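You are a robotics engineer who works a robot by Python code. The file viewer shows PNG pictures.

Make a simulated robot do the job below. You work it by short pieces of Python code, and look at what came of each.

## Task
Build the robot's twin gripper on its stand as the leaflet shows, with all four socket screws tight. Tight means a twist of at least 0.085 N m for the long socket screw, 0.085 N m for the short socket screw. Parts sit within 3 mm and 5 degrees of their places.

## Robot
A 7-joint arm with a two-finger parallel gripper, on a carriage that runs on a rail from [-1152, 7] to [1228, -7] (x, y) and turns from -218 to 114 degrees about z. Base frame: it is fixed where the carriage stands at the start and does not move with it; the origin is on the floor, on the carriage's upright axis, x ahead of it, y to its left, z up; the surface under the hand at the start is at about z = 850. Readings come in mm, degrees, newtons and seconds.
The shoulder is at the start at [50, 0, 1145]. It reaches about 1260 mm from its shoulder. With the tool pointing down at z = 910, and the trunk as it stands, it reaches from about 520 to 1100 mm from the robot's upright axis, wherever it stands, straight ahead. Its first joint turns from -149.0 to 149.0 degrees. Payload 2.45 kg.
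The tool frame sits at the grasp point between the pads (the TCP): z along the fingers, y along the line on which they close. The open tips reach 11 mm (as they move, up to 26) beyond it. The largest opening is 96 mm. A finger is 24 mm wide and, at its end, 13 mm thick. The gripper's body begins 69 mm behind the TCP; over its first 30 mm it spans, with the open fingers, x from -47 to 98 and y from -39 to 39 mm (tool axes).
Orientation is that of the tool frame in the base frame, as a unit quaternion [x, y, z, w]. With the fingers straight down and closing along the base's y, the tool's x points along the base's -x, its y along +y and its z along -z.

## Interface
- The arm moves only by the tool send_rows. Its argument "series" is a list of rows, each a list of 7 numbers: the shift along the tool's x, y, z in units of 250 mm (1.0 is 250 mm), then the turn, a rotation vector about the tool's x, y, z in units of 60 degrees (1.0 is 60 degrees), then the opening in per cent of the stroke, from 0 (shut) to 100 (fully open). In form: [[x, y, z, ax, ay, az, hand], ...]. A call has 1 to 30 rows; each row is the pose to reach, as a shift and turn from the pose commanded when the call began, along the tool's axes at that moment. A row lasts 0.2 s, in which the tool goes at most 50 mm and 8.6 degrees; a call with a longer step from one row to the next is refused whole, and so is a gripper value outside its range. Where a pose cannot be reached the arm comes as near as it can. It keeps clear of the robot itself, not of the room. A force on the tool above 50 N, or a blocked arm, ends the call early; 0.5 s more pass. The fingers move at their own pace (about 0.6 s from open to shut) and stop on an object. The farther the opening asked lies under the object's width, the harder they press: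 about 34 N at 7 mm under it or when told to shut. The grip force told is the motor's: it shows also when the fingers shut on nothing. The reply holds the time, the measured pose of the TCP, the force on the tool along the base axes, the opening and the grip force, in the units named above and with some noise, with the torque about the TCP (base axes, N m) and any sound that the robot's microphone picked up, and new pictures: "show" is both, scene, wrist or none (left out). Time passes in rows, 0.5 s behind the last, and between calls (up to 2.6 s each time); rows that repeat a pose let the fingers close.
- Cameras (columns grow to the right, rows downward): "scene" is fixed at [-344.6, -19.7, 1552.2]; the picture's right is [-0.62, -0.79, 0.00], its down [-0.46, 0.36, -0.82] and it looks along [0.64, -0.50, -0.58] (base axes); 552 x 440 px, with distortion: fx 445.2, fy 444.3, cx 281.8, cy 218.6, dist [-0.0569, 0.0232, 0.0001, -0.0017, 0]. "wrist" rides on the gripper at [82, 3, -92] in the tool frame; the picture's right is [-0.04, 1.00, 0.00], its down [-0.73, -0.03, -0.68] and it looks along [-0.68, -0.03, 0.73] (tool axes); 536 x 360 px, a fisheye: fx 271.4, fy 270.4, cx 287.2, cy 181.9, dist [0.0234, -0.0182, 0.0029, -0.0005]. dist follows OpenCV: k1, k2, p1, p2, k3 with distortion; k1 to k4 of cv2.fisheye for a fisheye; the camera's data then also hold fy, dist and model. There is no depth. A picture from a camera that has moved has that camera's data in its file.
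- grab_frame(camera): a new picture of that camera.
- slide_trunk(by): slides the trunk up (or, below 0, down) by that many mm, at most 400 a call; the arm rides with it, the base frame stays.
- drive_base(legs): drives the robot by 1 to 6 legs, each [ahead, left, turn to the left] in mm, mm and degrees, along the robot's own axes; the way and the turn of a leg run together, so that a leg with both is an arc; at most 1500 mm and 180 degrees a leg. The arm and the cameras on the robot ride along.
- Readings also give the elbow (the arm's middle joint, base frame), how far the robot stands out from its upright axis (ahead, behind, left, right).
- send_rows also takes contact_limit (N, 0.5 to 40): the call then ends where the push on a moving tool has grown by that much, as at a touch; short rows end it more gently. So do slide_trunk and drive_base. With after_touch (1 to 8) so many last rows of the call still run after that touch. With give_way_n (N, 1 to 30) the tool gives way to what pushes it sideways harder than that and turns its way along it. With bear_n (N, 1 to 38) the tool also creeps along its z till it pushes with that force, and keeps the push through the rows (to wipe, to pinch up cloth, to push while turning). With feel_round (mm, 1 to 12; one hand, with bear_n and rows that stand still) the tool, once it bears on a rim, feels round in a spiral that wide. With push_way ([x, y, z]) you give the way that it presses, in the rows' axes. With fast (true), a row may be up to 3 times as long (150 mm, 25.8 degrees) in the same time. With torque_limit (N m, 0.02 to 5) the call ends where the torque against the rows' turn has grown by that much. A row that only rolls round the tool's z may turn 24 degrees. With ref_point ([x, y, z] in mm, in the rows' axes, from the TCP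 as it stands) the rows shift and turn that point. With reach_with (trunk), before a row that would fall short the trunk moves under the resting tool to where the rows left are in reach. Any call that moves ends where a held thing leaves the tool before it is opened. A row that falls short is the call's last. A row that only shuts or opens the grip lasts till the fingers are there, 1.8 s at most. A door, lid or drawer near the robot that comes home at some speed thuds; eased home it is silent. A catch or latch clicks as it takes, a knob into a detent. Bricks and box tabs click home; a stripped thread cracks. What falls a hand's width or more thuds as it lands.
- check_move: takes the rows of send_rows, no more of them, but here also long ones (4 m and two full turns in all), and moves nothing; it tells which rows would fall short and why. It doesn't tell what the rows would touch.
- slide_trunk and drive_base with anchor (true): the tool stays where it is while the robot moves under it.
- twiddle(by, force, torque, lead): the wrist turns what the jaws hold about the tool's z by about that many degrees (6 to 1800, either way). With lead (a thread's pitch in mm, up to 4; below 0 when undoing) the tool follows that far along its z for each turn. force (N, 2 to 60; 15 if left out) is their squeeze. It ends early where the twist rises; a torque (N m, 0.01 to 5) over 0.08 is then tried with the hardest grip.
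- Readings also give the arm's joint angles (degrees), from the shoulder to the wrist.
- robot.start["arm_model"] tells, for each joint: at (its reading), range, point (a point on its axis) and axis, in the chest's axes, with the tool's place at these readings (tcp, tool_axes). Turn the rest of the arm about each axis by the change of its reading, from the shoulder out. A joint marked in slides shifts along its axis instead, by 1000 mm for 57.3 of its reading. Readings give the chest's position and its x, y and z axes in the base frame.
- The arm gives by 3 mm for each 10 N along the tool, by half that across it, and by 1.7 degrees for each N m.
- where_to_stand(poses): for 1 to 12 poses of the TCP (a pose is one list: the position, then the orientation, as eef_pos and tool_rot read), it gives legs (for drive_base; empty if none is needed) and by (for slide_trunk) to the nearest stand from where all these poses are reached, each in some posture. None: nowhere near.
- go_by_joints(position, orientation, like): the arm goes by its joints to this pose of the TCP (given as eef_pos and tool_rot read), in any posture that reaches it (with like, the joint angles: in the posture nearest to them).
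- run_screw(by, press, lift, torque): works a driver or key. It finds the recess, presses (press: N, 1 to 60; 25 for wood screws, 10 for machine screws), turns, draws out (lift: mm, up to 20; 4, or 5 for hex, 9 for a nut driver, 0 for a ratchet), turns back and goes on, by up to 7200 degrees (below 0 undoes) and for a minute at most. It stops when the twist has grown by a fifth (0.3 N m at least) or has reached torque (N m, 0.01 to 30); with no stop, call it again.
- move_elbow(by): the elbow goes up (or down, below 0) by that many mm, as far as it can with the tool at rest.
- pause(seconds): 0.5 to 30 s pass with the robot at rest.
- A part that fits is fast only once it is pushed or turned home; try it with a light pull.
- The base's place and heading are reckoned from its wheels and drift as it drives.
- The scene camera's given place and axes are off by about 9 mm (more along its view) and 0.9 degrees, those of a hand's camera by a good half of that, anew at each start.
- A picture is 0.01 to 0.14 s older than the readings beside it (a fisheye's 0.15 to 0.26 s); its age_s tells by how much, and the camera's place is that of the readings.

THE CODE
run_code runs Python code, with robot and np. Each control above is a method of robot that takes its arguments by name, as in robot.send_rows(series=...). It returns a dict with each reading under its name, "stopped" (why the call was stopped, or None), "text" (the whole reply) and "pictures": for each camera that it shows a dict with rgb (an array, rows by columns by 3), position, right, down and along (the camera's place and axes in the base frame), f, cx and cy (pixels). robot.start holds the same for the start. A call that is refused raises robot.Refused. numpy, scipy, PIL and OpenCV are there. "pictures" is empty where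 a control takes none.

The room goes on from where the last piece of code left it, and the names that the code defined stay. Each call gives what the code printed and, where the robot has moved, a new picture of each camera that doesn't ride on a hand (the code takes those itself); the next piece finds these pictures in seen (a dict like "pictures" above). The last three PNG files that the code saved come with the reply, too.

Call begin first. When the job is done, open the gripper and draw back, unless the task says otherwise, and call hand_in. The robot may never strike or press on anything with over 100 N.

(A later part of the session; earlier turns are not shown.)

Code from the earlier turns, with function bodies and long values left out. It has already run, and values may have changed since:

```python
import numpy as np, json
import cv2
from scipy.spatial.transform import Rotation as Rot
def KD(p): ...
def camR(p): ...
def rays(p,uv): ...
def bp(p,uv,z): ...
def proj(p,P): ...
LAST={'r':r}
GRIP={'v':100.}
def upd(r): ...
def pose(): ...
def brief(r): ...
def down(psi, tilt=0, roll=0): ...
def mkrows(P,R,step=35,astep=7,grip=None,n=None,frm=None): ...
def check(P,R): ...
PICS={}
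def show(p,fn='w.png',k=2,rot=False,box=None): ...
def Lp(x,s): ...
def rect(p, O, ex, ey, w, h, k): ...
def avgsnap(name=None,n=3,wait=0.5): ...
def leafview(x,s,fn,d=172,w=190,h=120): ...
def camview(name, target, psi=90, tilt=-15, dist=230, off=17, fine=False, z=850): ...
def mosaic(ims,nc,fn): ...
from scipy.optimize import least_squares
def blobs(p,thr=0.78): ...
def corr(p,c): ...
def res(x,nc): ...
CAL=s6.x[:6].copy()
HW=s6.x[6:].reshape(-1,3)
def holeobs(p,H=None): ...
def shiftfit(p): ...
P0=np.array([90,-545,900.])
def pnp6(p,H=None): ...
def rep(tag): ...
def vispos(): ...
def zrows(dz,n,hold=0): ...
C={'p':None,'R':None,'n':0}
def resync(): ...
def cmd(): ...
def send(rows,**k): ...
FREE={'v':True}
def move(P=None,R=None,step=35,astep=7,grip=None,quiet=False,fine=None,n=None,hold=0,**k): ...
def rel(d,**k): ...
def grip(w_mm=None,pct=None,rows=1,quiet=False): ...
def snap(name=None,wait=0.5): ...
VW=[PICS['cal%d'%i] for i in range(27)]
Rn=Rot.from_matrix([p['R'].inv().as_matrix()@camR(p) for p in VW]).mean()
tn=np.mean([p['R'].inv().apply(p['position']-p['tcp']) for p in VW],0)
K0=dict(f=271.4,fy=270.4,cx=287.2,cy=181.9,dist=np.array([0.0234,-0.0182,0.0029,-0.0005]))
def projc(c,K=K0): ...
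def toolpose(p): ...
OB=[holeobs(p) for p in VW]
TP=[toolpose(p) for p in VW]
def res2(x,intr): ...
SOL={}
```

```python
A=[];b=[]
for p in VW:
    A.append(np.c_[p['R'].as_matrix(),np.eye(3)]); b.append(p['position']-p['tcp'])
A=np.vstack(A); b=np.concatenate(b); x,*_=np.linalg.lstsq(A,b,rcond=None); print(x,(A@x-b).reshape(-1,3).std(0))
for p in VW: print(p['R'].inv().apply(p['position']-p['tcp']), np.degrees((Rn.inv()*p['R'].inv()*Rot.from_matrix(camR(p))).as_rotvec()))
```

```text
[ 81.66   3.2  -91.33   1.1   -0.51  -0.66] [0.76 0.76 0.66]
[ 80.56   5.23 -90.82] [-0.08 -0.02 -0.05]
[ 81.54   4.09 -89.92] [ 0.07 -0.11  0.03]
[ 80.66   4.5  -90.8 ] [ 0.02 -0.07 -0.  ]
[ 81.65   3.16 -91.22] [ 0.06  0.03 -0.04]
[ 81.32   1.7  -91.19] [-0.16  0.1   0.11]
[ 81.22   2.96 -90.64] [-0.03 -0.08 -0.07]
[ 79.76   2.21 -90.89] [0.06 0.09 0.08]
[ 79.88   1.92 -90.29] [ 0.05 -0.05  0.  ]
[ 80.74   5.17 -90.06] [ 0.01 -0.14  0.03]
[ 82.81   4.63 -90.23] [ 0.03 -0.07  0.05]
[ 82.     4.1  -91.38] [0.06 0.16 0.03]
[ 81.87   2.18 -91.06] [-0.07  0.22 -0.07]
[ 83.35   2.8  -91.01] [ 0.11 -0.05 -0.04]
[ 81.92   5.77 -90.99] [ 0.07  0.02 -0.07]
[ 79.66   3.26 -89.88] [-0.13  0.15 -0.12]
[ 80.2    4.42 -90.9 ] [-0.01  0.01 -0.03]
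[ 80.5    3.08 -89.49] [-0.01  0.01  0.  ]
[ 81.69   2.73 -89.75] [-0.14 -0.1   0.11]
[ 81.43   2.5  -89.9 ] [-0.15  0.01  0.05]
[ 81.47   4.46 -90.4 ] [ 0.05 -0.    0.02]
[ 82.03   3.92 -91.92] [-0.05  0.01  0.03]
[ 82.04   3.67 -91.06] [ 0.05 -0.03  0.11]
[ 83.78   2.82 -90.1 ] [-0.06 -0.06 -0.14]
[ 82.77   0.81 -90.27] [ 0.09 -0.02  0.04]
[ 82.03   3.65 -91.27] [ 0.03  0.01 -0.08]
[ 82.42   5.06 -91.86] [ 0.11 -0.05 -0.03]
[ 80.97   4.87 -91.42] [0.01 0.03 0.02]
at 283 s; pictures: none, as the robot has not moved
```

```python
tn=np.array([81.66,3.2,-91.33])
def toolpose(p):
    R=Rot.from_matrix(camR(p))*Rn.inv(); P=p['position']-R.apply(tn)
    return (P+p['tcp'])/2, Rot.concatenate([R,p['R']]).mean()
TP=[toolpose(p) for p in VW]
def res2(x,intr):
    t=tn+x[:3]; Rc=Rn*Rot.from_rotvec(x[3:6]); H=x[10:34].reshape(8,3); E=x[34:].reshape(-1,6); out=[]
    K=dict(K0)
    if intr: K.update(f=K0['f']*(1+x[6]/100),fy=K0['fy']*(1+x[7]/100),cx=K0['cx']+x[8],cy=K0['cy']+x[9])
    for (P,R),o,e in zip(TP,OB,E):
        R2=Rot.from_rotvec(e[3:])*R; c=(R2*Rc).inv().apply(H[o[:,0].astype(int)]-(P+e[:3]+R2.apply(t)))
        out.append((projc(c,K)-o[:,1:]).ravel()/0.07)
    out+= [E[:,:3].ravel()/0.38,E[:,3:].ravel()/np.radians(0.05),x[6:10]/[1,1,3,3]]
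    return np.concatenate(out)
for intr in (0,1):
    s=least_squares(res2,SOL[intr].x,args=(intr,),loss='soft_l1',f_scale=2,x_scale='jac',max_nfev=30); SOL[intr]=s
    cov=np.linalg.inv(s.jac.T@s.jac); sd=np.sqrt(np.diag(cov)); E=s.x[34:].reshape(-1,6)
    print('t',tn+s.x[:3],sd[:3],'rot',np.degrees(s.x[3:6]),np.degrees(sd[3:6]),'intr',s.x[6:10],sd[6:10],'cost',s.cost)
    print(s.x[10:34].reshape(8,3)); print('E sd',E[:,:3].std(0),np.degrees(E[:,3:].std(0)),'pix rms',0.07*np.sqrt((s.fun[:-166]**2).mean()))
s=SOL[0]; TC=tn+s.x[:3]; RC=Rn*Rot.from_rotvec(s.x[3:6]); HW=s.x[10:34].reshape(8,3)
def cal(p,P=None,R=None):
    if P is None: P,R=toolpose(p)
    q=dict(p); q['position']=P+R.apply(TC); q['right'],q['down'],q['along']=(R*RC).as_matrix().T; q['P']=P; q['Rt']=R; return q
def truepose(p,H=None):
    H=HW if H is None else H
    o=holeobs(p,H); P,R=toolpose(p); J=o[:,0].astype(int)
    s=least_squares(lambda x:(proj(cal(p,P+x[:3],Rot.from_rotvec(x[3:])*R),H[J])-o[:,1:]).ravel(),np.zeros(6),x_scale=[1,1,1,.01,.01,.01])
    return P+s.x[:3],Rot.from_rotvec(s.x[3:])*R
move([90,-545,900],down(90))
def step_test(ds,**k):
    for d in ds:
        send(mkrows(C['p']+d,C['R'],n=k.get('n',1),frm=cmd()),**{a:b for a,b in k.items() if a!='n'}); p=avgsnap(n=1); P,R=truepose(p)
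        print(d,'cmd',C['p']-P0,'true-cmd',P-C['p'],'read-true',toolpose(p)[0]-P,'rot',np.degrees((R*C['R'].inv()).as_rotvec()))
FREE['v']=False
step_test([[.4,0,0]]*5+[[-.4,0,0]]*5+[[0,.4,0]]*4+[[0,-.4,0]]*4+[[0,0,-4],[0,0,4]]*3)
step_test([[0,0,-4],[0,0,4]]*3,n=3,contact_limit=4)
FREE['v']=True
```

```text
t [ 75.78   2.43 -91.13] [0.2  0.22 0.74] rot [-0.33  0.07  0.34] [0.02 0.08 0.1 ] intr [-0.  0. -0.  0.] [1. 1. 3. 3.] cost 157.08741242888453
[[  37.99 -505.57  863.22]
 [  82.88 -505.87  863.24]
 [  -7.26 -565.04  863.31]
 [  37.57 -565.39  863.24]
 [  82.45 -565.71  863.2 ]
 [ 127.38 -566.04  863.23]
 [  82.02 -625.54  863.32]
 [ 126.92 -625.88  863.33]]
E sd [0.39 0.41 0.43] [0.03 0.02 0.05] pix rms 0.05531502800645093
t [ 75.78   2.41 -91.37] [0.24 0.23 0.76] rot [-0.42  0.06  0.33] [0.16 0.11 0.1 ] intr [ 0.39  0.33 -0.11  0.79] [0.19 0.21 0.44 0.87] cost 147.2335536534675
[[  38.11 -505.74  863.19]
 [  82.86 -506.03  863.22]
 [  -7.01 -565.05  863.24]
 [  37.7  -565.38  863.25]
 [  82.44 -565.7   863.22]
 [ 127.25 -566.02  863.22]
 [  82.02 -625.34  863.31]
 [ 126.79 -625.68  863.3 ]]
E sd [0.39 0.41 0.42] [0.03 0.02 0.05] pix rms 0.05167815134130233
t=283.9 pos [90.7, -545.5, 898.2] yaw 90.0 z [-0.001, -0.001, -1.0] F [0.3, -0.7, -0.1] T [0.03, -0.04, 0.01] w 95.9 g 0.1  ["joints allow a turn about the tool's z of: [160.0, -170.0]"]
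[0.4, 0, 0] cmd [ 0.46 -0.04 -0.15] true-cmd [ 1.15 -0.03  0.26] read-true [-0.16 -0.04  0.26] rot [ 0.05  0.08 -0.03]
[0.4, 0, 0] cmd [ 0.86 -0.04 -0.15] true-cmd [ 0.76 -0.04  0.25] read-true [-0.16 -0.09  0.27] rot [ 0.04  0.08 -0.03]
[0.4, 0, 0] cmd [ 1.26 -0.04 -0.15] true-cmd [ 1.2  -0.74  0.34] read-true [-0.1   0.36 -0.71] rot [ 0.1   0.08 -0.07]
[0.4, 0, 0] cmd [ 1.66 -0.04 -0.15] true-cmd [ 0.77 -0.71  0.35] read-true [-0.07  0.28 -0.72] rot [ 0.09  0.07 -0.06]
[0.4, 0, 0] cmd [ 2.06 -0.04 -0.15] true-cmd [ 0.37 -0.7   0.34] read-true [-0.12  0.32 -0.71] rot [ 0.08  0.08 -0.06]
[-0.4, 0, 0] cmd [ 1.66 -0.04 -0.15] true-cmd [ 0.78 -0.68  0.34] read-true [-0.13  0.31 -0.72] rot [ 0.08  0.08 -0.06]
[-0.4, 0, 0] cmd [ 1.26 -0.04 -0.15] true-cmd [ 1.17 -0.68  0.34] read-true [-0.07  0.3  -0.71] rot [ 0.08  0.08 -0.06]
[-0.4, 0, 0] cmd [ 0.86 -0.04 -0.15] true-cmd [ 0.75 -0.09  0.27] read-true [-0.93  0.2  -0.43] rot [ 0.07  0.08 -0.04]
[-0.4, 0, 0] cmd [ 0.46 -0.04 -0.15] true-cmd [ 1.15 -0.11  0.27] read-true [-0.93  0.21 -0.43] rot [ 0.07  0.08 -0.03]
[-0.4, 0, 0] cmd [ 0.06 -0.04 -0.15] true-cmd [ 1.15 -0.61 -0.51] read-true [ 0.19  0.37 -0.61] rot [ 0.07  0.12 -0.08]
[0, 0.4, 0] cmd [ 0.06  0.36 -0.15] true-cmd [ 1.16 -0.98 -0.54] read-true [ 0.17  0.34 -0.58] rot [ 0.05  0.14 -0.07]
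[0, 0.4, 0] cmd [ 0.06  0.76 -0.15] true-cmd [ 1.16 -1.4  -0.52] read-true [ 0.18  0.31 -0.6 ] rot [ 0.06  0.13 -0.07]
[0, 0.4, 0] cmd [ 0.06  1.16 -0.15] true-cmd [ 0.94 -0.4  -0.56] read-true [ 0.55 -0.62 -0.28] rot [ 0.04  0.06 -0.02]
[0, 0.4, 0] cmd [ 0.06  1.56 -0.15] true-cmd [ 0.95 -0.85 -0.53] read-true [ 0.53 -0.57 -0.32] rot [ 0.07  0.06 -0.04]
[0, -0.4, 0] cmd [ 0.06  1.16 -0.15] true-cmd [ 0.39 -0.06  0.22] read-true [-0.07  0.3   0.18] rot [ 0.03  0.05 -0.  ]
[0, -0.4, 0] cmd [ 0.06  0.76 -0.15] true-cmd [0.4  0.32 0.22] read-true [-0.08  0.32  0.18] rot [ 0.03  0.06 -0.01]
[0, -0.4, 0] cmd [ 0.06  0.36 -0.15] true-cmd [-0.26 -0.06  0.22] read-true [ 0.32 -0.66 -0.14] rot [ 0.03  0.05 -0.01]
[0, -0.4, 0] cmd [ 0.06 -0.04 -0.15] true-cmd [ 0.59 -0.27  0.29] read-true [-1.05 -0.26  0.04] rot [ 0.05  0.07 -0.03]
[0, 0, -4] cmd [ 0.06 -0.04 -4.15] true-cmd [ 0.62 -0.33  0.17] read-true [-0.24  0.04 -0.53] rot [ 0.08  0.11 -0.04]
[0, 0, 4] cmd [ 0.06 -0.04 -0.15] true-cmd [ 0.61 -0.46  0.16] read-true [-0.79  0.17  0.17] rot [ 0.08  0.06 -0.04]
[0, 0, -4] cmd [ 0.06 -0.04 -4.15] true-cmd [ 0.62 -0.4   0.74] read-true [0.74 0.24 0.4 ] rot [ 0.05  0.08 -0.04]
[0, 0, 4] cmd [ 0.06 -0.04 -0.15] true-cmd [ 0.59 -0.47  0.18] read-true [-0.24 -0.27  0.31] rot [ 0.03  0.05 -0.03]
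[0, 0, -4] cmd [ 0.06 -0.04 -4.15] true-cmd [ 0.66 -0.48  0.7 ] read-true [-0.55  0.11 -0.18] rot [ 0.05  0.1  -0.06]
[0, 0, 4] cmd [ 0.06 -0.04 -0.15] true-cmd [ 0.58 -0.49  0.18] read-true [ 0.26 -0.06  0.07] rot [ 0.04  0.04 -0.03]
[0, 0, -4] cmd [ 0.06 -0.04 -4.15] true-cmd [ 1.43 -1.07  0.16] read-true [ 0.03 -0.31 -0.18] rot [ 0.04  0.09 -0.04]
[0, 0, 4] cmd [ 0.06 -0.04 -0.15] true-cmd [ 1.84 -0.54 -0.74] read-true [-0.53 -0.26 -0.66] rot [ 0.04  0.07 -0.05]
[0, 0, -4] cmd [ 0.06 -0.04 -4.15] true-cmd [ 1.49 -0.17  0.02] read-true [ 0.65 -0.01 -0.35] rot [ 0.04  0.09 -0.05]
[0, 0, 4] cmd [ 0.06 -0.04 -0.15] true-cmd [ 1.5  -0.29 -0.04] read-true [ 0.82  0.37 -0.6 ] rot [ 0.08  0.1  -0.05]
[0, 0, -4] cmd [ 0.06 -0.04 -4.15] true-cmd [ 1.51 -0.21 -0.03] read-true [-0.86 -0.35 -0.77] rot [ 0.04  0.1  -0.05]
[0, 0, 4] cmd [ 0.06 -0.04 -0.15] true-cmd [ 1.53 -0.34  0.16] read-true [-0.19  0.63  0.04] rot [ 0.06  0.09 -0.04]
at 316 s; pictures: scene
```

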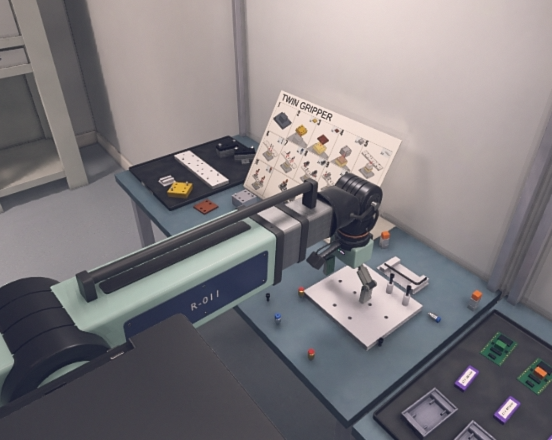

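```python
TIP=[]
for w in (96,65,45,25,10,0):
    move([88,-536,897],down(90),quiet=True); grip(w,quiet=True)
    p0=avgsnap('fing%d'%w,n=3)
    r=move([88,-536,870],step=2,contact_limit=3,quiet=True)
    p=avgsnap(n=1); P,R=truepose(p); F=LAST['r']['mean force']
    print(w,'width',p['w'],'true z',P[2],'read',p['tcp'][2],'F',F,'tip ext',P[2]-863.25); TIP.append((p['w'],P[2]-863.25))
    rel([0,0,6],quiet=True)
move([88,-536,920],down(90))
show(PICS['fing0'],'a.png',3); show(PICS['fing10'],'b.png',3)
```

```text
t=320.3 pos [88.9, -535.1, 873.8] yaw 89.8 z [-0.001, -0.001, -1.0] F [0.1, -0.6, 0.5] T [0.03, -0.02, 0.0] w 95.9 g 0.0 STOP:stopped in row 14: the force on the tool changed by as much as was asked; the commanded pose now lies on the row's line, as far along as the tool got ["joints allow a turn about the tool's z of: [160.0, -170.0]", "stopped in row 14: the force on the tool changed by as much as was asked; the commanded pose now lies on the row's line, as far along as the tool got"]
96 width 95.9 true z 874.76009536596 read 875.1 F [-0.11, -0.15, 0.24] tip ext 11.510095365959955
t=325.6 pos [88.7, -536.7, 885.4] yaw 90.0 z [-0.001, -0.001, -1.0] F [-0.3, -0.1, 0.2] T [0.01, 0.0, 0.0] w 64.9 g 0.2 STOP:stopped in row 9: the force on the tool changed by as much as was asked; the commanded pose now lies on the row's line, as far along as the tool got ["joints allow a turn about the tool's z of: [160.0, -170.0]", "stopped in row 9: the force on the tool changed by as much as was asked; the commanded pose now lies on the row's line, as far along as the tool got"]
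65 width 64.9 true z 885.6516874704912 read 885.4 F [-0.03, 0.37, 0.31] tip ext 22.401687470491197
t=330.5 pos [87.5, -535.1, 888.6] yaw 90.0 z [0.004, 0.004, -1.0] F [-0.3, 0.1, 0.1] T [-0.02, 0.03, 0.02] w 45.2 g 0.0 STOP:stopped in row 6: the force on the tool changed by as much as was asked; the commanded pose now lies on the row's line, as far along as the tool got ["joints allow a turn about the tool's z of: [160.0, -170.0]", "stopped in row 6: the force on the tool changed by as much as was asked; the commanded pose now lies on the row's line, as far along as the tool got"]
45 width 45.2 true z 889.0802241456696 read 888.7 F [-0.04, -0.32, 0.13] tip ext 25.830224145669604
t=335.4 pos [87.2, -537.2, 890.2] yaw 90.0 z [-0.003, -0.003, -1.0] F [0.6, -0.1, 0.3] T [0.02, -0.01, 0.0] w 25.0 g 0.0 STOP:stopped in row 6: the force on the tool changed by as much as was asked; the commanded pose now lies on the row's line, as far along as the tool got ["joints allow a turn about the tool's z of: [160.0, -170.0]", "stopped in row 6: the force on the tool changed by as much as was asked; the commanded pose now lies on the row's line, as far along as the tool got"]
25 width 25.0 true z 890.3114897116302 read 890.2 F [0.16, 0.13, 0.41] tip ext 27.061489711630202
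t=340.1 pos [87.9, -536.3, 890.2] yaw 89.8 z [-0.003, -0.003, -1.0] F [-1.1, 0.3, 0.7] T [-0.02, 0.0, 0.01] w 9.8 g 0.2 STOP:stopped in row 6: the force on the tool changed by as much as was asked; the commanded pose now lies on the row's line, as far along as the tool got ["joints allow a turn about the tool's z of: [160.0, -170.0]", "stopped in row 6: the force on the tool changed by as much as was asked; the commanded pose now lies on the row's line, as far along as the tool got"]
10 width 9.8 true z 890.1832022501233 read 889.5 F [0.03, -0.06, 0.31] tip ext 26.93320225012326
t=344.4 pos [87.5, -537.2, 889.1] yaw 90.0 z [0.004, 0.004, -1.0] F [0.3, -1.1, 0.3] T [0.01, -0.02, -0.04] w 0.0 g 27.1 STOP:stopped in row 6: the force on the tool changed by as much as was asked; the commanded pose now lies on the row's line, as far along as the tool got ["joints allow a turn about the tool's z of: [160.0, -170.0]", "stopped in row 6: the force on the tool changed by as much as was asked; the commanded pose now lies on the row's line, as far along as the tool got"]
0 width 0.0 true z 889.0277022812659 read 889.1 F [0.1, 0.0, 0.37] tip ext 25.777702281265874
t=346.3 pos [87.9, -537.7, 921.5] yaw 90.0 z [0.004, 0.004, -1.0] F [0.3, -0.8, 0.1] T [0.0, 0.0, -0.02] w 0.0 g 27.5  ["joints allow a turn about the tool's z of: [160.0, -170.0]"]
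at 346 s; pictures: scene, a.png, b.png
```

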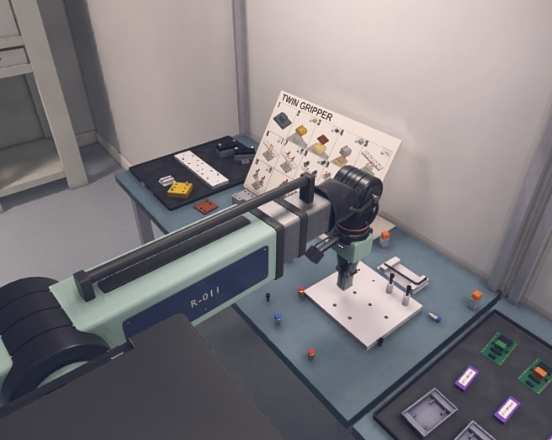

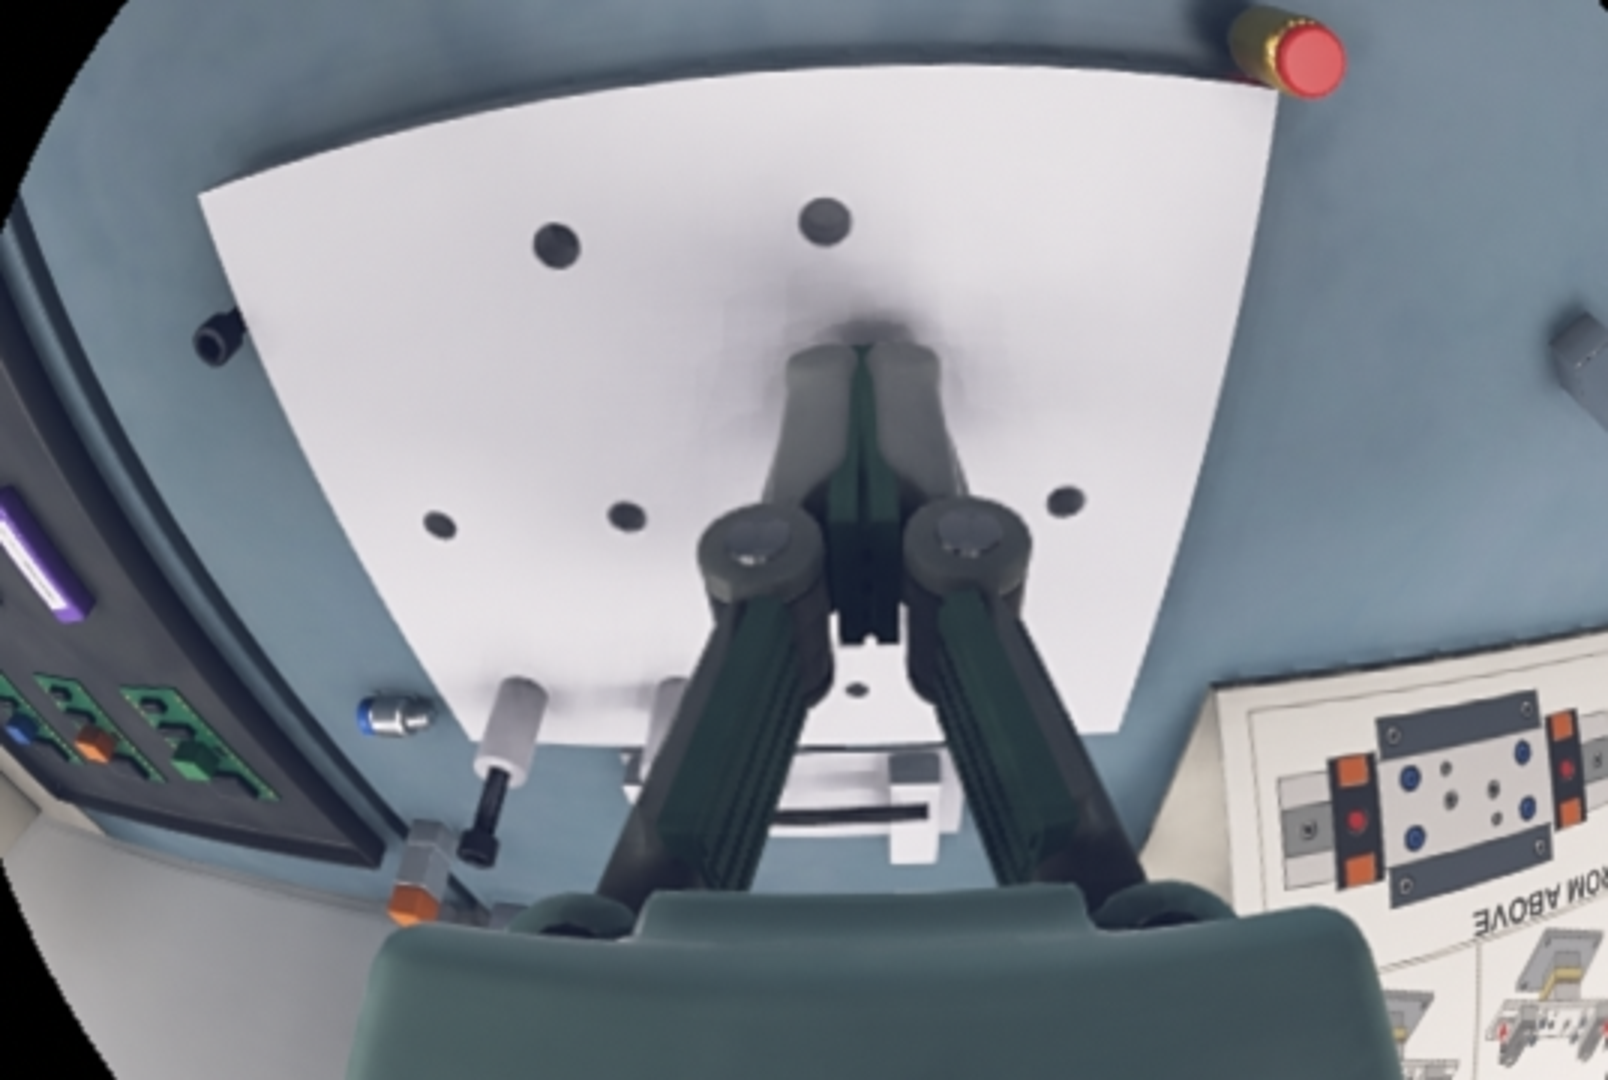

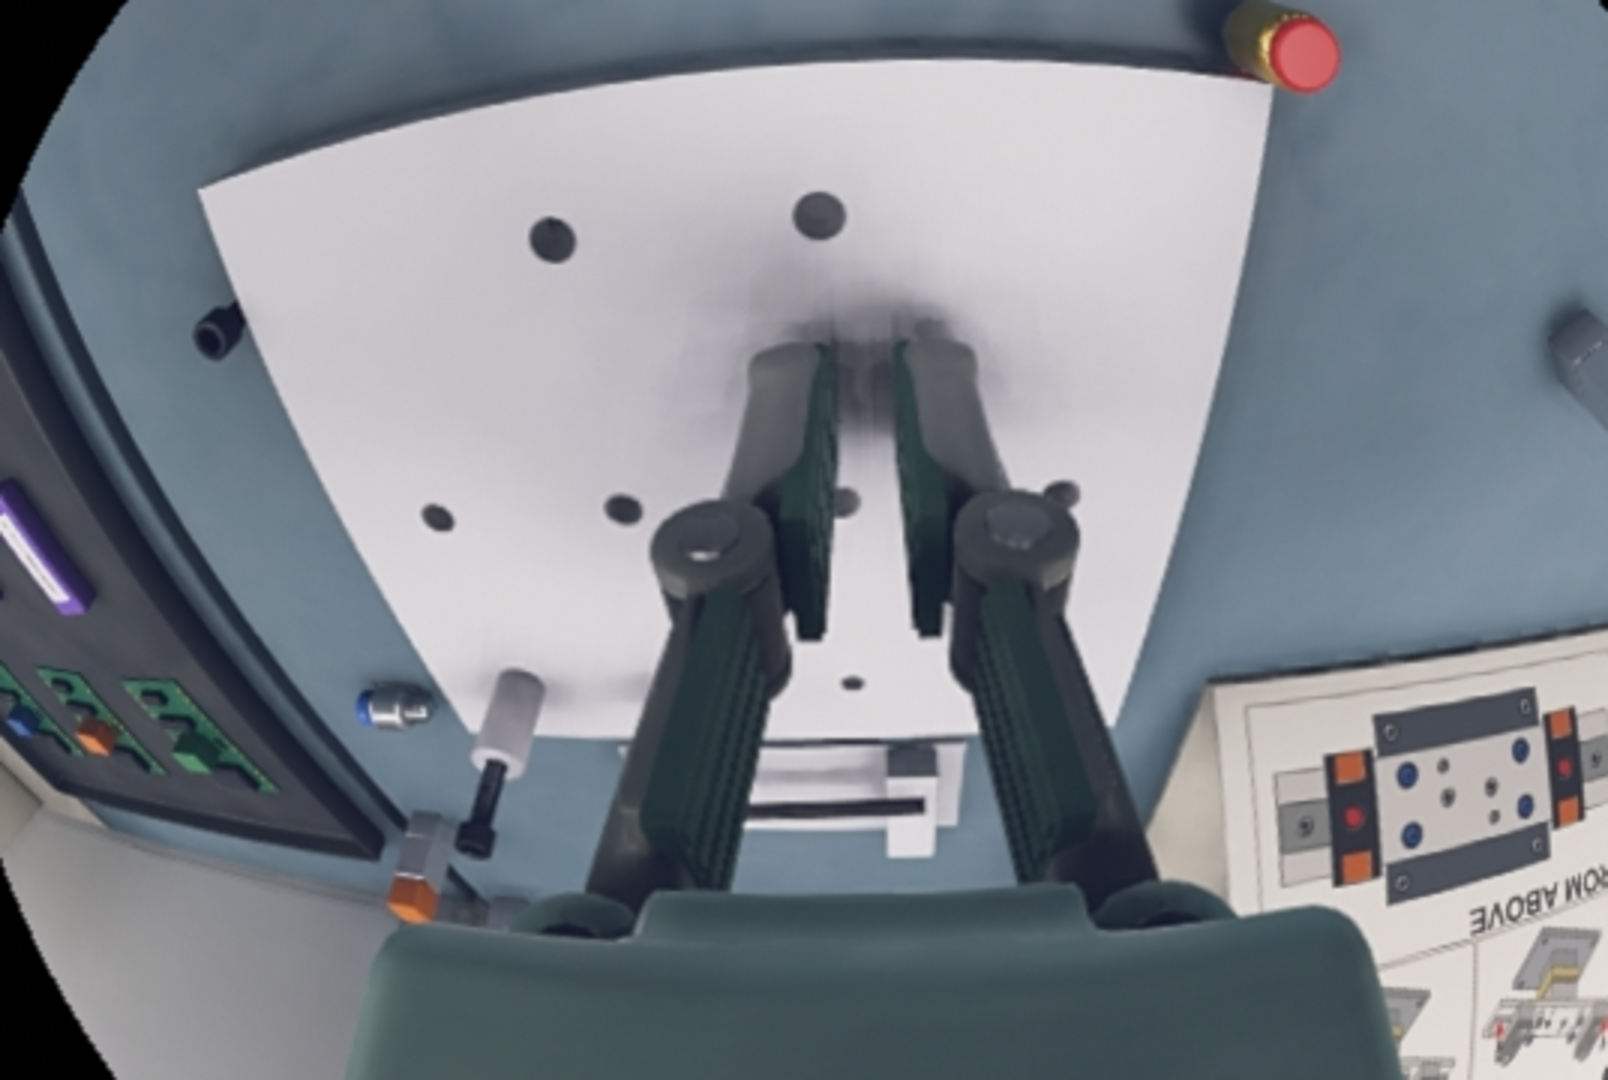

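```python
def ext(w): return 26.9-55+np.sqrt(55**2-((w-20)/2)**2)
def toolcam(p):
    return cal(p,np.zeros(3),Rot.identity())
q=toolcam(PICS['fing10']); print(bp(q,(np.array([[833,345],[897,342]])+.5)/3-.5,26.5))
q=toolcam(PICS['fing0']); print(bp(q,(np.array([[862,345]])+.5)/3-.5,25.8))
def brief(r):
    R=Rot.from_quat(r['tool_rot']).as_matrix()
    ex=[l for l in r['text'].split('\n') if not l.startswith(('time','eef_pos','tool_rot','wrist_','grip_w','grasp_f','joint ang','elbow','trunk travel','robot x','stands out','chest','mean force','joints allow')) and l!=r['stopped']]
    print('t=%.1f'%r['time'],'pos',r['eef_pos'],'yaw %.1f'%np.degrees(np.arctan2(R[1,0],R[0,0])),'z',np.round(R[:,2],3).tolist(),'F',r.get('mean force',r['wrist_force']),'T',r['wrist_torque'],'w',r['grip_width'],'g',r['grasp_force'],'STOP:'+str(r['stopped']).replace("the force on the tool changed by as much as was asked; the commanded pose now lies on the row's line, as far along as the tool got",'touch') if r['stopped'] else '',ex if ex else '')
def send(rows,**k):
    rows=[[float(x) for x in row] for row in rows]
    r=upd(robot.send_rows(series=rows,**k)); GRIP['v']=rows[-1][6]; l=np.array(rows[-1]); pm,Rm=pose()
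    if r['stopped'] and "on the row's line" in r['stopped'] and np.abs(l[3:6]).max()<0.01 and np.abs(l[:3]).max()>0:
        u=C['R'].apply(l[:3]); u/=np.linalg.norm(u); C['p']=C['p']+u*((pm-C['p'])@u); C['n']=min(C['n'],5)
    elif r['stopped'] or any(a in k for a in ('bear_n','give_way_n','ref_point')) or 'short' in r['text']:
        resync()
    else:
        moved=np.abs(l[:3]).max()*250>1.5 or np.abs(l[3:6]).max()*60>1
        C['p']=C['p']+C['R'].apply(l[:3]*250); C['R']=C['R']*Rot.from_rotvec(np.radians(l[3:6]*60))
        if moved and np.linalg.norm(r['wrist_force'])<4.5 and FREE['v']:
            C['n']=min(C['n']+1,10)
            if np.linalg.norm(pm-C['p'])>5: print('cmd/meas differ',pm-C['p']); C['n']=1
            g=1/C['n']; C['p']=C['p']+g*(pm-C['p']); C['R']=C['R']*Rot.from_rotvec(g*(C['R'].inv()*Rm).as_rotvec())
    return r
resync(); move([88,-536,1010],down(90),grip=100)
def drive(d):
    r=upd(robot.drive_base(legs=[[float(d),0,0]])); resync(); brief(r); print(r['robot x, y, heading'],r['chest position']); return r
r=drive(100); print(r['text'])
```

```text
[[11.15 -4.62 26.5 ]
 [11.23  5.82 26.5 ]]
[[11.3   0.12 25.8 ]]
t=347.3 pos [86.8, -533.8, 1010.4] yaw 90.1 z [-0.001, -0.004, -1.0] F [0.3, 0.1, -0.2] T [0.01, -0.03, -0.02] w 95.8 g 0.1  
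t=349.0 pos [190.1, -534.2, 1010.5] yaw 90.1 z [-0.003, -0.003, -1.0] F [-0.2, -1.0, 0.0] T [0.02, 0.01, -0.01] w 95.8 g 0.1  
[103.8, -1.8, 0.1] [101.1, -1.1, 1152.6]
time: 349.0
eef_pos: [190.1, -534.2, 1010.5]
tool_rot: [0.707, 0.708, -0.002, 0.0]
wrist_force: [-0.2, -1.0, 0.0]
wrist_torque: [0.02, 0.01, -0.01]
grip_width: 95.8
grasp_force: 0.1
joint angles: [85.9, 97.7, 2.0, 2.5, -0.1, -97.4, 4.1]
elbow: [183.3, -433.4, 1209.6]
trunk travel left (down, up): [-659.0, 51.0]
robot x, y, heading: [103.8, -1.8, 0.1]
stands out: [1337.0, 1465.0, 241.0, 580.0]
chest position: [101.1, -1.1, 1152.6]
chest axes: [[1.0, 0.0015, -0.0001], [-0.0015, 1.0, 0.0], [0.0001, 0.0, 1.0]]
at 349 s; pictures: scene
```

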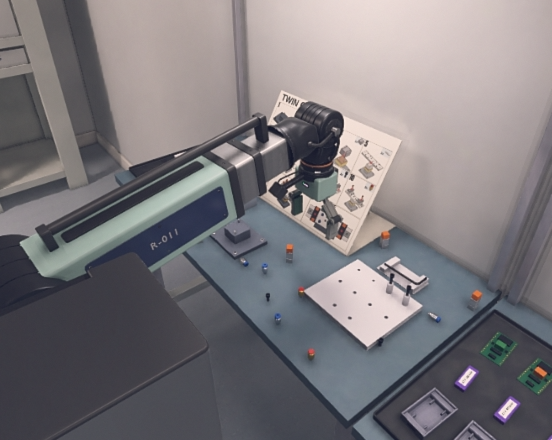

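```python
def drift():
    D=[]
    for d in ([0,0,0],[6,4,-8],[-5,-3,-6]):
        rel(d,quiet=True); p=avgsnap(n=1); P,R=truepose(p); Pm,Rm=toolpose(p); D.append(np.r_[Pm-P,np.degrees((Rm*R.inv()).as_rotvec())])
    print('read-true',np.mean(D,0),np.std(D,0))
move([88,-545,935],down(90)); drift()
move([88,-545,1000],quiet=True)
for i,(ps,ti,di) in enumerate([(90,-10,190),(135,-5,190),(180,-10,190),(45,-5,190),(0,-10,190),(90,12,210)]):
    if i==0: move([430,-490,1010],down(90),quiet=True)
    camview('st%d'%i,(425,-478,885),psi=ps,tilt=ti,dist=di,off=15)
mosaic([cv2.resize(PICS['st%d'%i]['rgb'][0:240,110:460],None,fx=2.3,fy=2.3,interpolation=cv2.INTER_CUBIC) for i in range(6)],2,'a.png')
```

```text
t=350.2 pos [90.4, -544.3, 936.0] yaw 90.1 z [0.003, -0.003, -1.0] F [0.9, 0.0, 0.6] T [0.0, -0.03, 0.0] w 95.8 g 0.0  
read-true [ 0.01  0.06  0.41 -0.04 -0.01 -0.06] [0.19 0.41 0.4  0.06 0.02 0.01]
st0 [ 419.4 -483.3  960.2]
st1 [ 422.4 -479.1  961.4]
st2 [ 430.5 -481.8  959.7]
st3 [ 424.  -476.5  961.7]
st4 [ 418.8 -475.7  959.7]
st5 [ 422.5 -442.3  972.7]
at 375 s; pictures: scene, a.png
```

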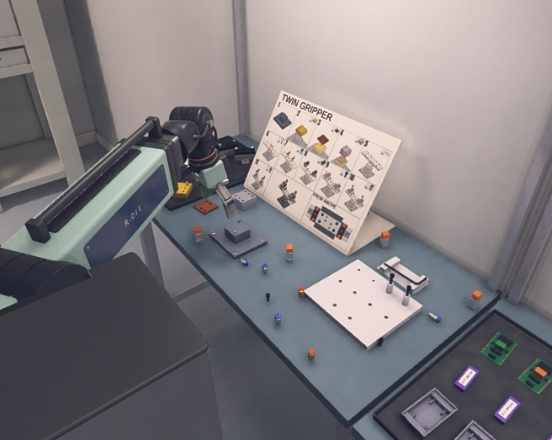

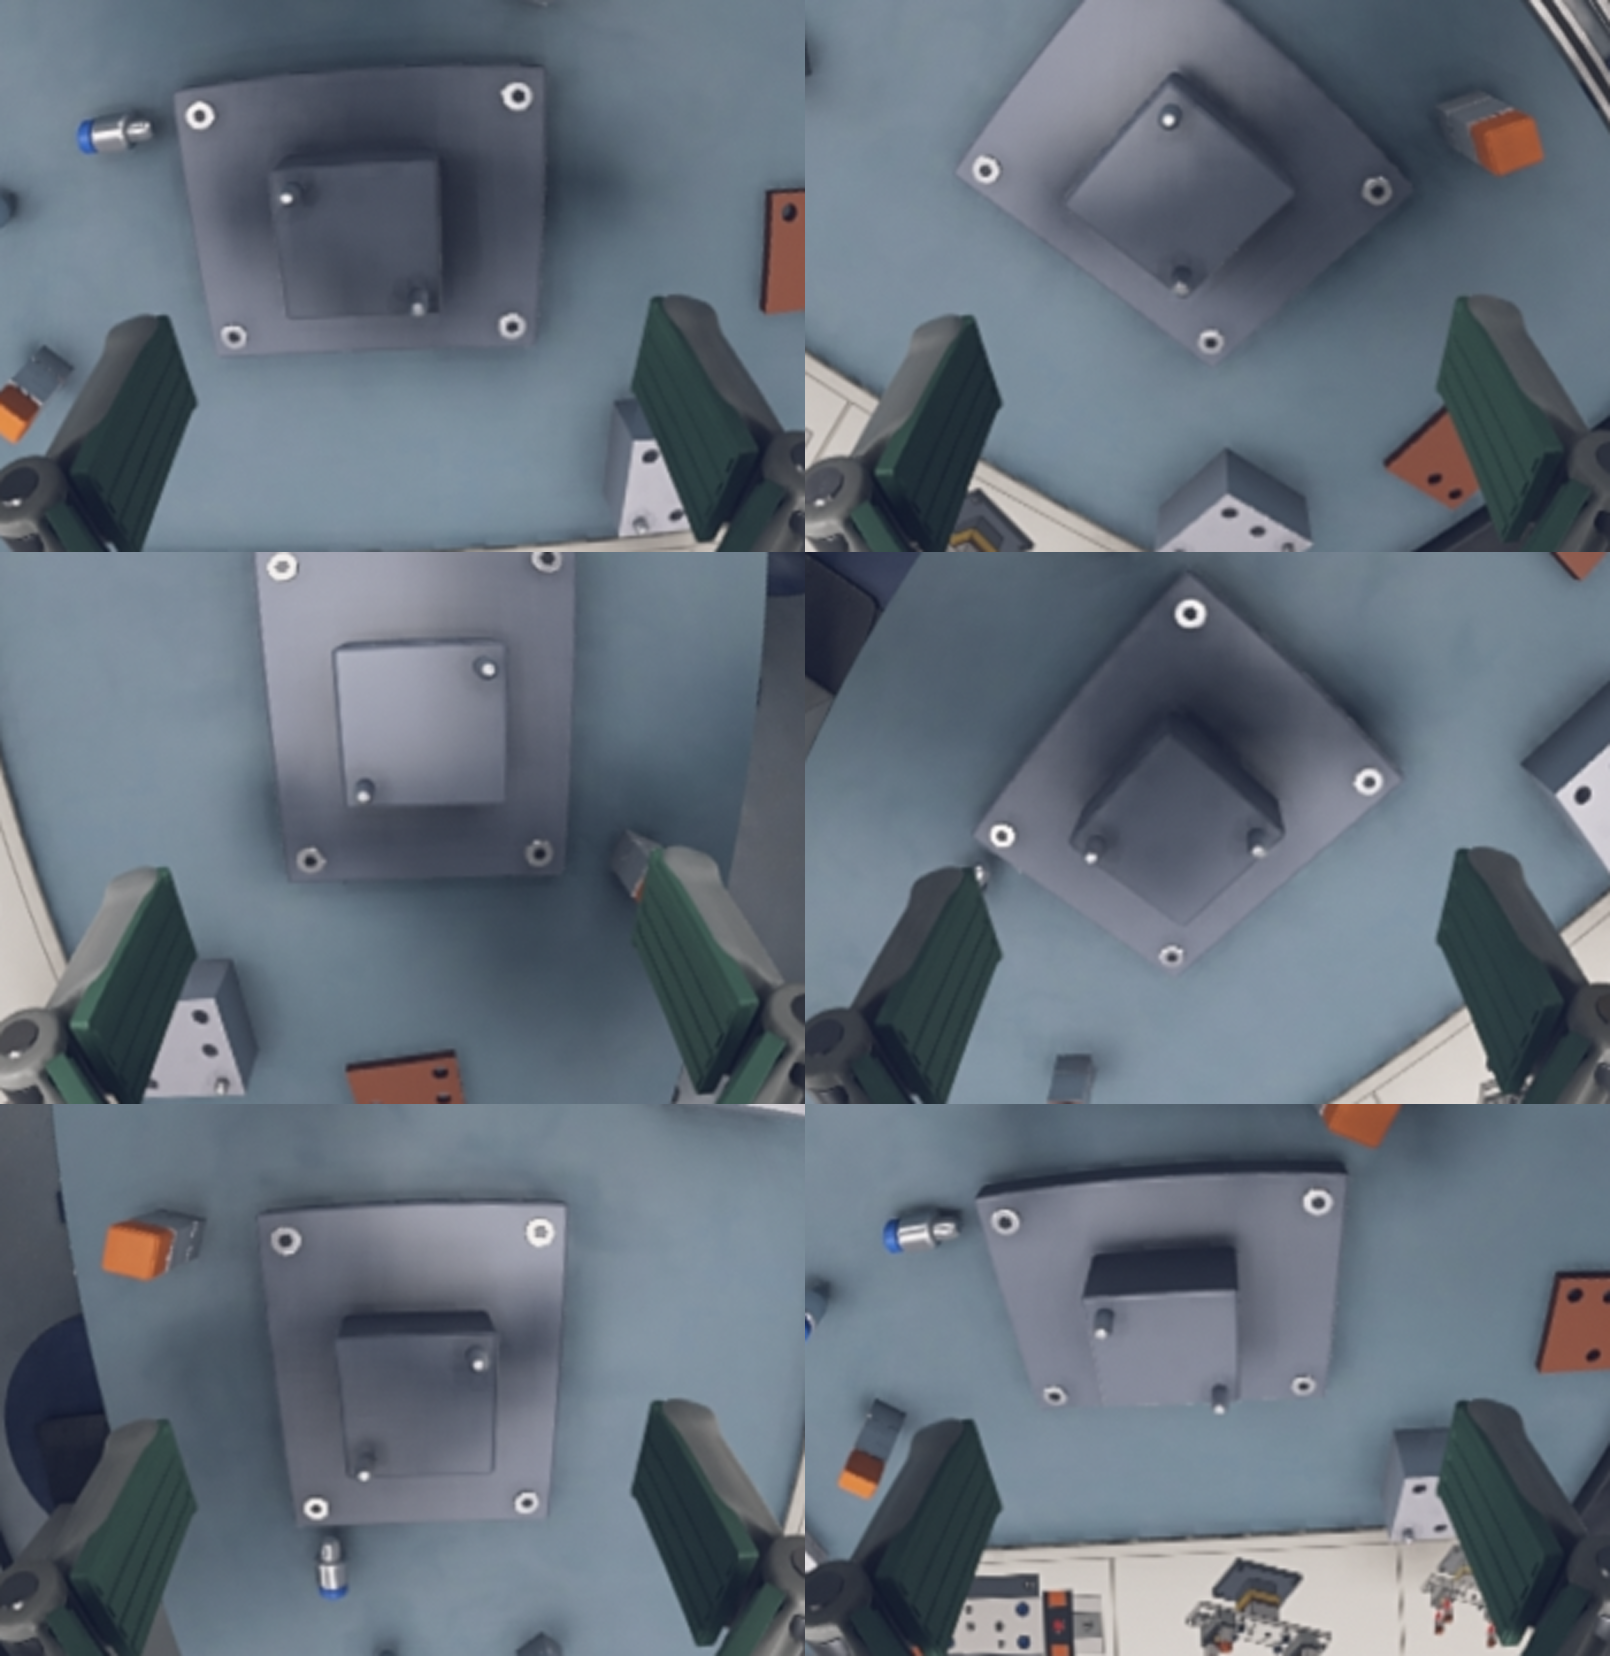

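```python
def tri(views,obs,verbose=True):
    # obs: {name:{view index:(u,v)}} in raw pixels
    qs=[cal(p) for p in views]; names=list(obs); X=[]
    for nm in names:
        A=np.zeros((3,3));b=np.zeros(3)
        for i,uv in obs[nm].items():
            d=rays(qs[i],uv)[0]; M=np.eye(3)-np.outer(d,d); A+=M; b+=M@qs[i]['position']
        X.append(np.linalg.solve(A,b))
    nv=len(views)
    def f(x):
        P=x[:-nv*6].reshape(-1,3); E=x[-nv*6:].reshape(-1,6); out=[]
        q2=[cal(p,q['P']+e[:3],Rot.from_rotvec(e[3:])*q['Rt']) for p,q,e in zip(views,qs,E)]
        for j,nm in enumerate(names):
            for i,uv in obs[nm].items(): out.append((proj(q2[i],P[j])[0]-uv)/0.35)
        return np.concatenate(out+[E[:,:3].ravel()/0.4,E[:,3:].ravel()/np.radians(0.06)])
    s=least_squares(f,np.r_[np.ravel(X),np.zeros(nv*6)],loss='soft_l1',f_scale=2,x_scale='jac',max_nfev=15)
    P=s.x[:-nv*6].reshape(-1,3); k=0; out={}
    for j,nm in enumerate(names):
        n=len(obs[nm])*2; e=s.fun[k:k+n]*0.35; k+=n; out[nm]=P[j]
        if verbose: print(nm,P[j],'max px err %.2f'%np.abs(e).max())
    E=s.x[-nv*6:].reshape(-1,6)
    out['_q']=[cal(p,q['P']+e[:3],Rot.from_rotvec(e[3:])*q['Rt']) for p,q,e in zip(views,qs,E)]
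    return out
def demos(pts,tw=805,th=552,nc=2,k=2.3,ox=110,oy=0):
    o={}
    for (x,y) in pts:
        i=int(y//th)*nc+int(x//tw); o[i]=np.array([(x%tw+.5)/k-.5+ox,(y%th+.5)/k-.5+oy])
    return o
ob={'S1':[(200,116),(547,558),(1002,835),(316,1508),(1005,1222)],'S2':[(517,96),(1377,190),(539,853),(1190,613),(286,1241),(1317,1202)],
'S3':[(512,326),(1211,342),(311,860),(1368,781),(540,1232),(1303,1385)],'S4':[(234,336),(985,170),(283,566),(1171,956),(526,1503),(1055,1395)],
'Pa':[(287,198),(1169,119),(488,669),(1091,857),(364,1475),(1101,1333)],'Pb':[(417,308),(1181,289),(363,796),(1259,850),(478,1364),(1219,1408)],
'c--':[(335,651),(1068,203),(494,1472),(287,318),(1183,925)],'c-+':[(504,645),(348,1478),(1085,1299),(271,171)],'c++':[(504,803),(1294,192),(338,1337),(1238,1291),(440,160)],'c+-':[(347,806),(497,1331),(1284,835)]}
ST=tri([PICS['st%d'%i] for i in range(6)],{k:demos(v) for k,v in ob.items()})
print('centre screws',np.mean([ST[k] for k in('S1','S2','S3','S4')],0),'pins',(ST['Pa']+ST['Pb'])/2,ST['Pb']-ST['Pa'])
ang=lambda v:np.degrees(np.arctan2(v[1],v[0]))
print(ang(ST['S2']-ST['S1']),ang(ST['S3']-ST['S4']),ang(ST['S1']-ST['S4'])-90,ang(ST['S2']-ST['S3'])-90)
```

```text
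S1 [ 355.95 -437.42  863.12] max px err 0.48
S2 [ 455.42 -438.08  862.86] max px err 0.42
S3 [ 455.   -517.75  863.04] max px err 0.17
S4 [ 355.31 -516.85  863.36] max px err 0.56
Pa [ 388.6  -460.44  898.53] max px err 0.16
Pb [ 422.28 -494.68  898.46] max px err 0.74
c-- [ 382.58 -500.22  888.09] max px err 1.39
c-+ [ 382.92 -454.49  888.62] max px err 0.68
c++ [ 429.15 -454.74  888.19] max px err 1.16
c+- [ 428.3  -500.87  887.73] max px err 0.85
centre screws [ 405.42 -477.53  863.1 ] pins [ 405.44 -477.56  898.5 ] [ 33.68 -34.24  -0.07]
-0.37830455183494366 -0.5177847651085927 -0.45673835101550253 -0.30160197599414573
at 375 s; pictures: none, as the robot has not moved
```

```python
move([560,-480,1010],down(90),quiet=True)
p=camview('tr0',(780,-560,860),psi=90,tilt=-12,dist=290,off=14); show(p,'a.png',3,True)
for i,(ps,ti,di) in enumerate([(90,-10,185),(150,-5,185),(200,-5,190),(30,0,190)]):
    camview('ye%d'%i,(705,-462,870),psi=ps,tilt=ti,dist=di,off=15)
def mos(names,fn='b.png'):
    mosaic([cv2.resize(PICS[n]['rgb'][0:240,110:460],None,fx=2.3,fy=2.3,interpolation=cv2.INTER_CUBIC) for n in names],2,fn)
mos(['ye%d'%i for i in range(4)])
```

```text
tr0 [ 777.7 -537.7 1029.6]
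ye0 [ 701.5 -470.7  940.9]
ye1 [ 705.4 -467.4  940.8]
ye2 [ 706.  -464.8  945.1]
ye3 [ 709.5 -455.4  946.4]
at 392 s; pictures: scene, a.png, b.png
```

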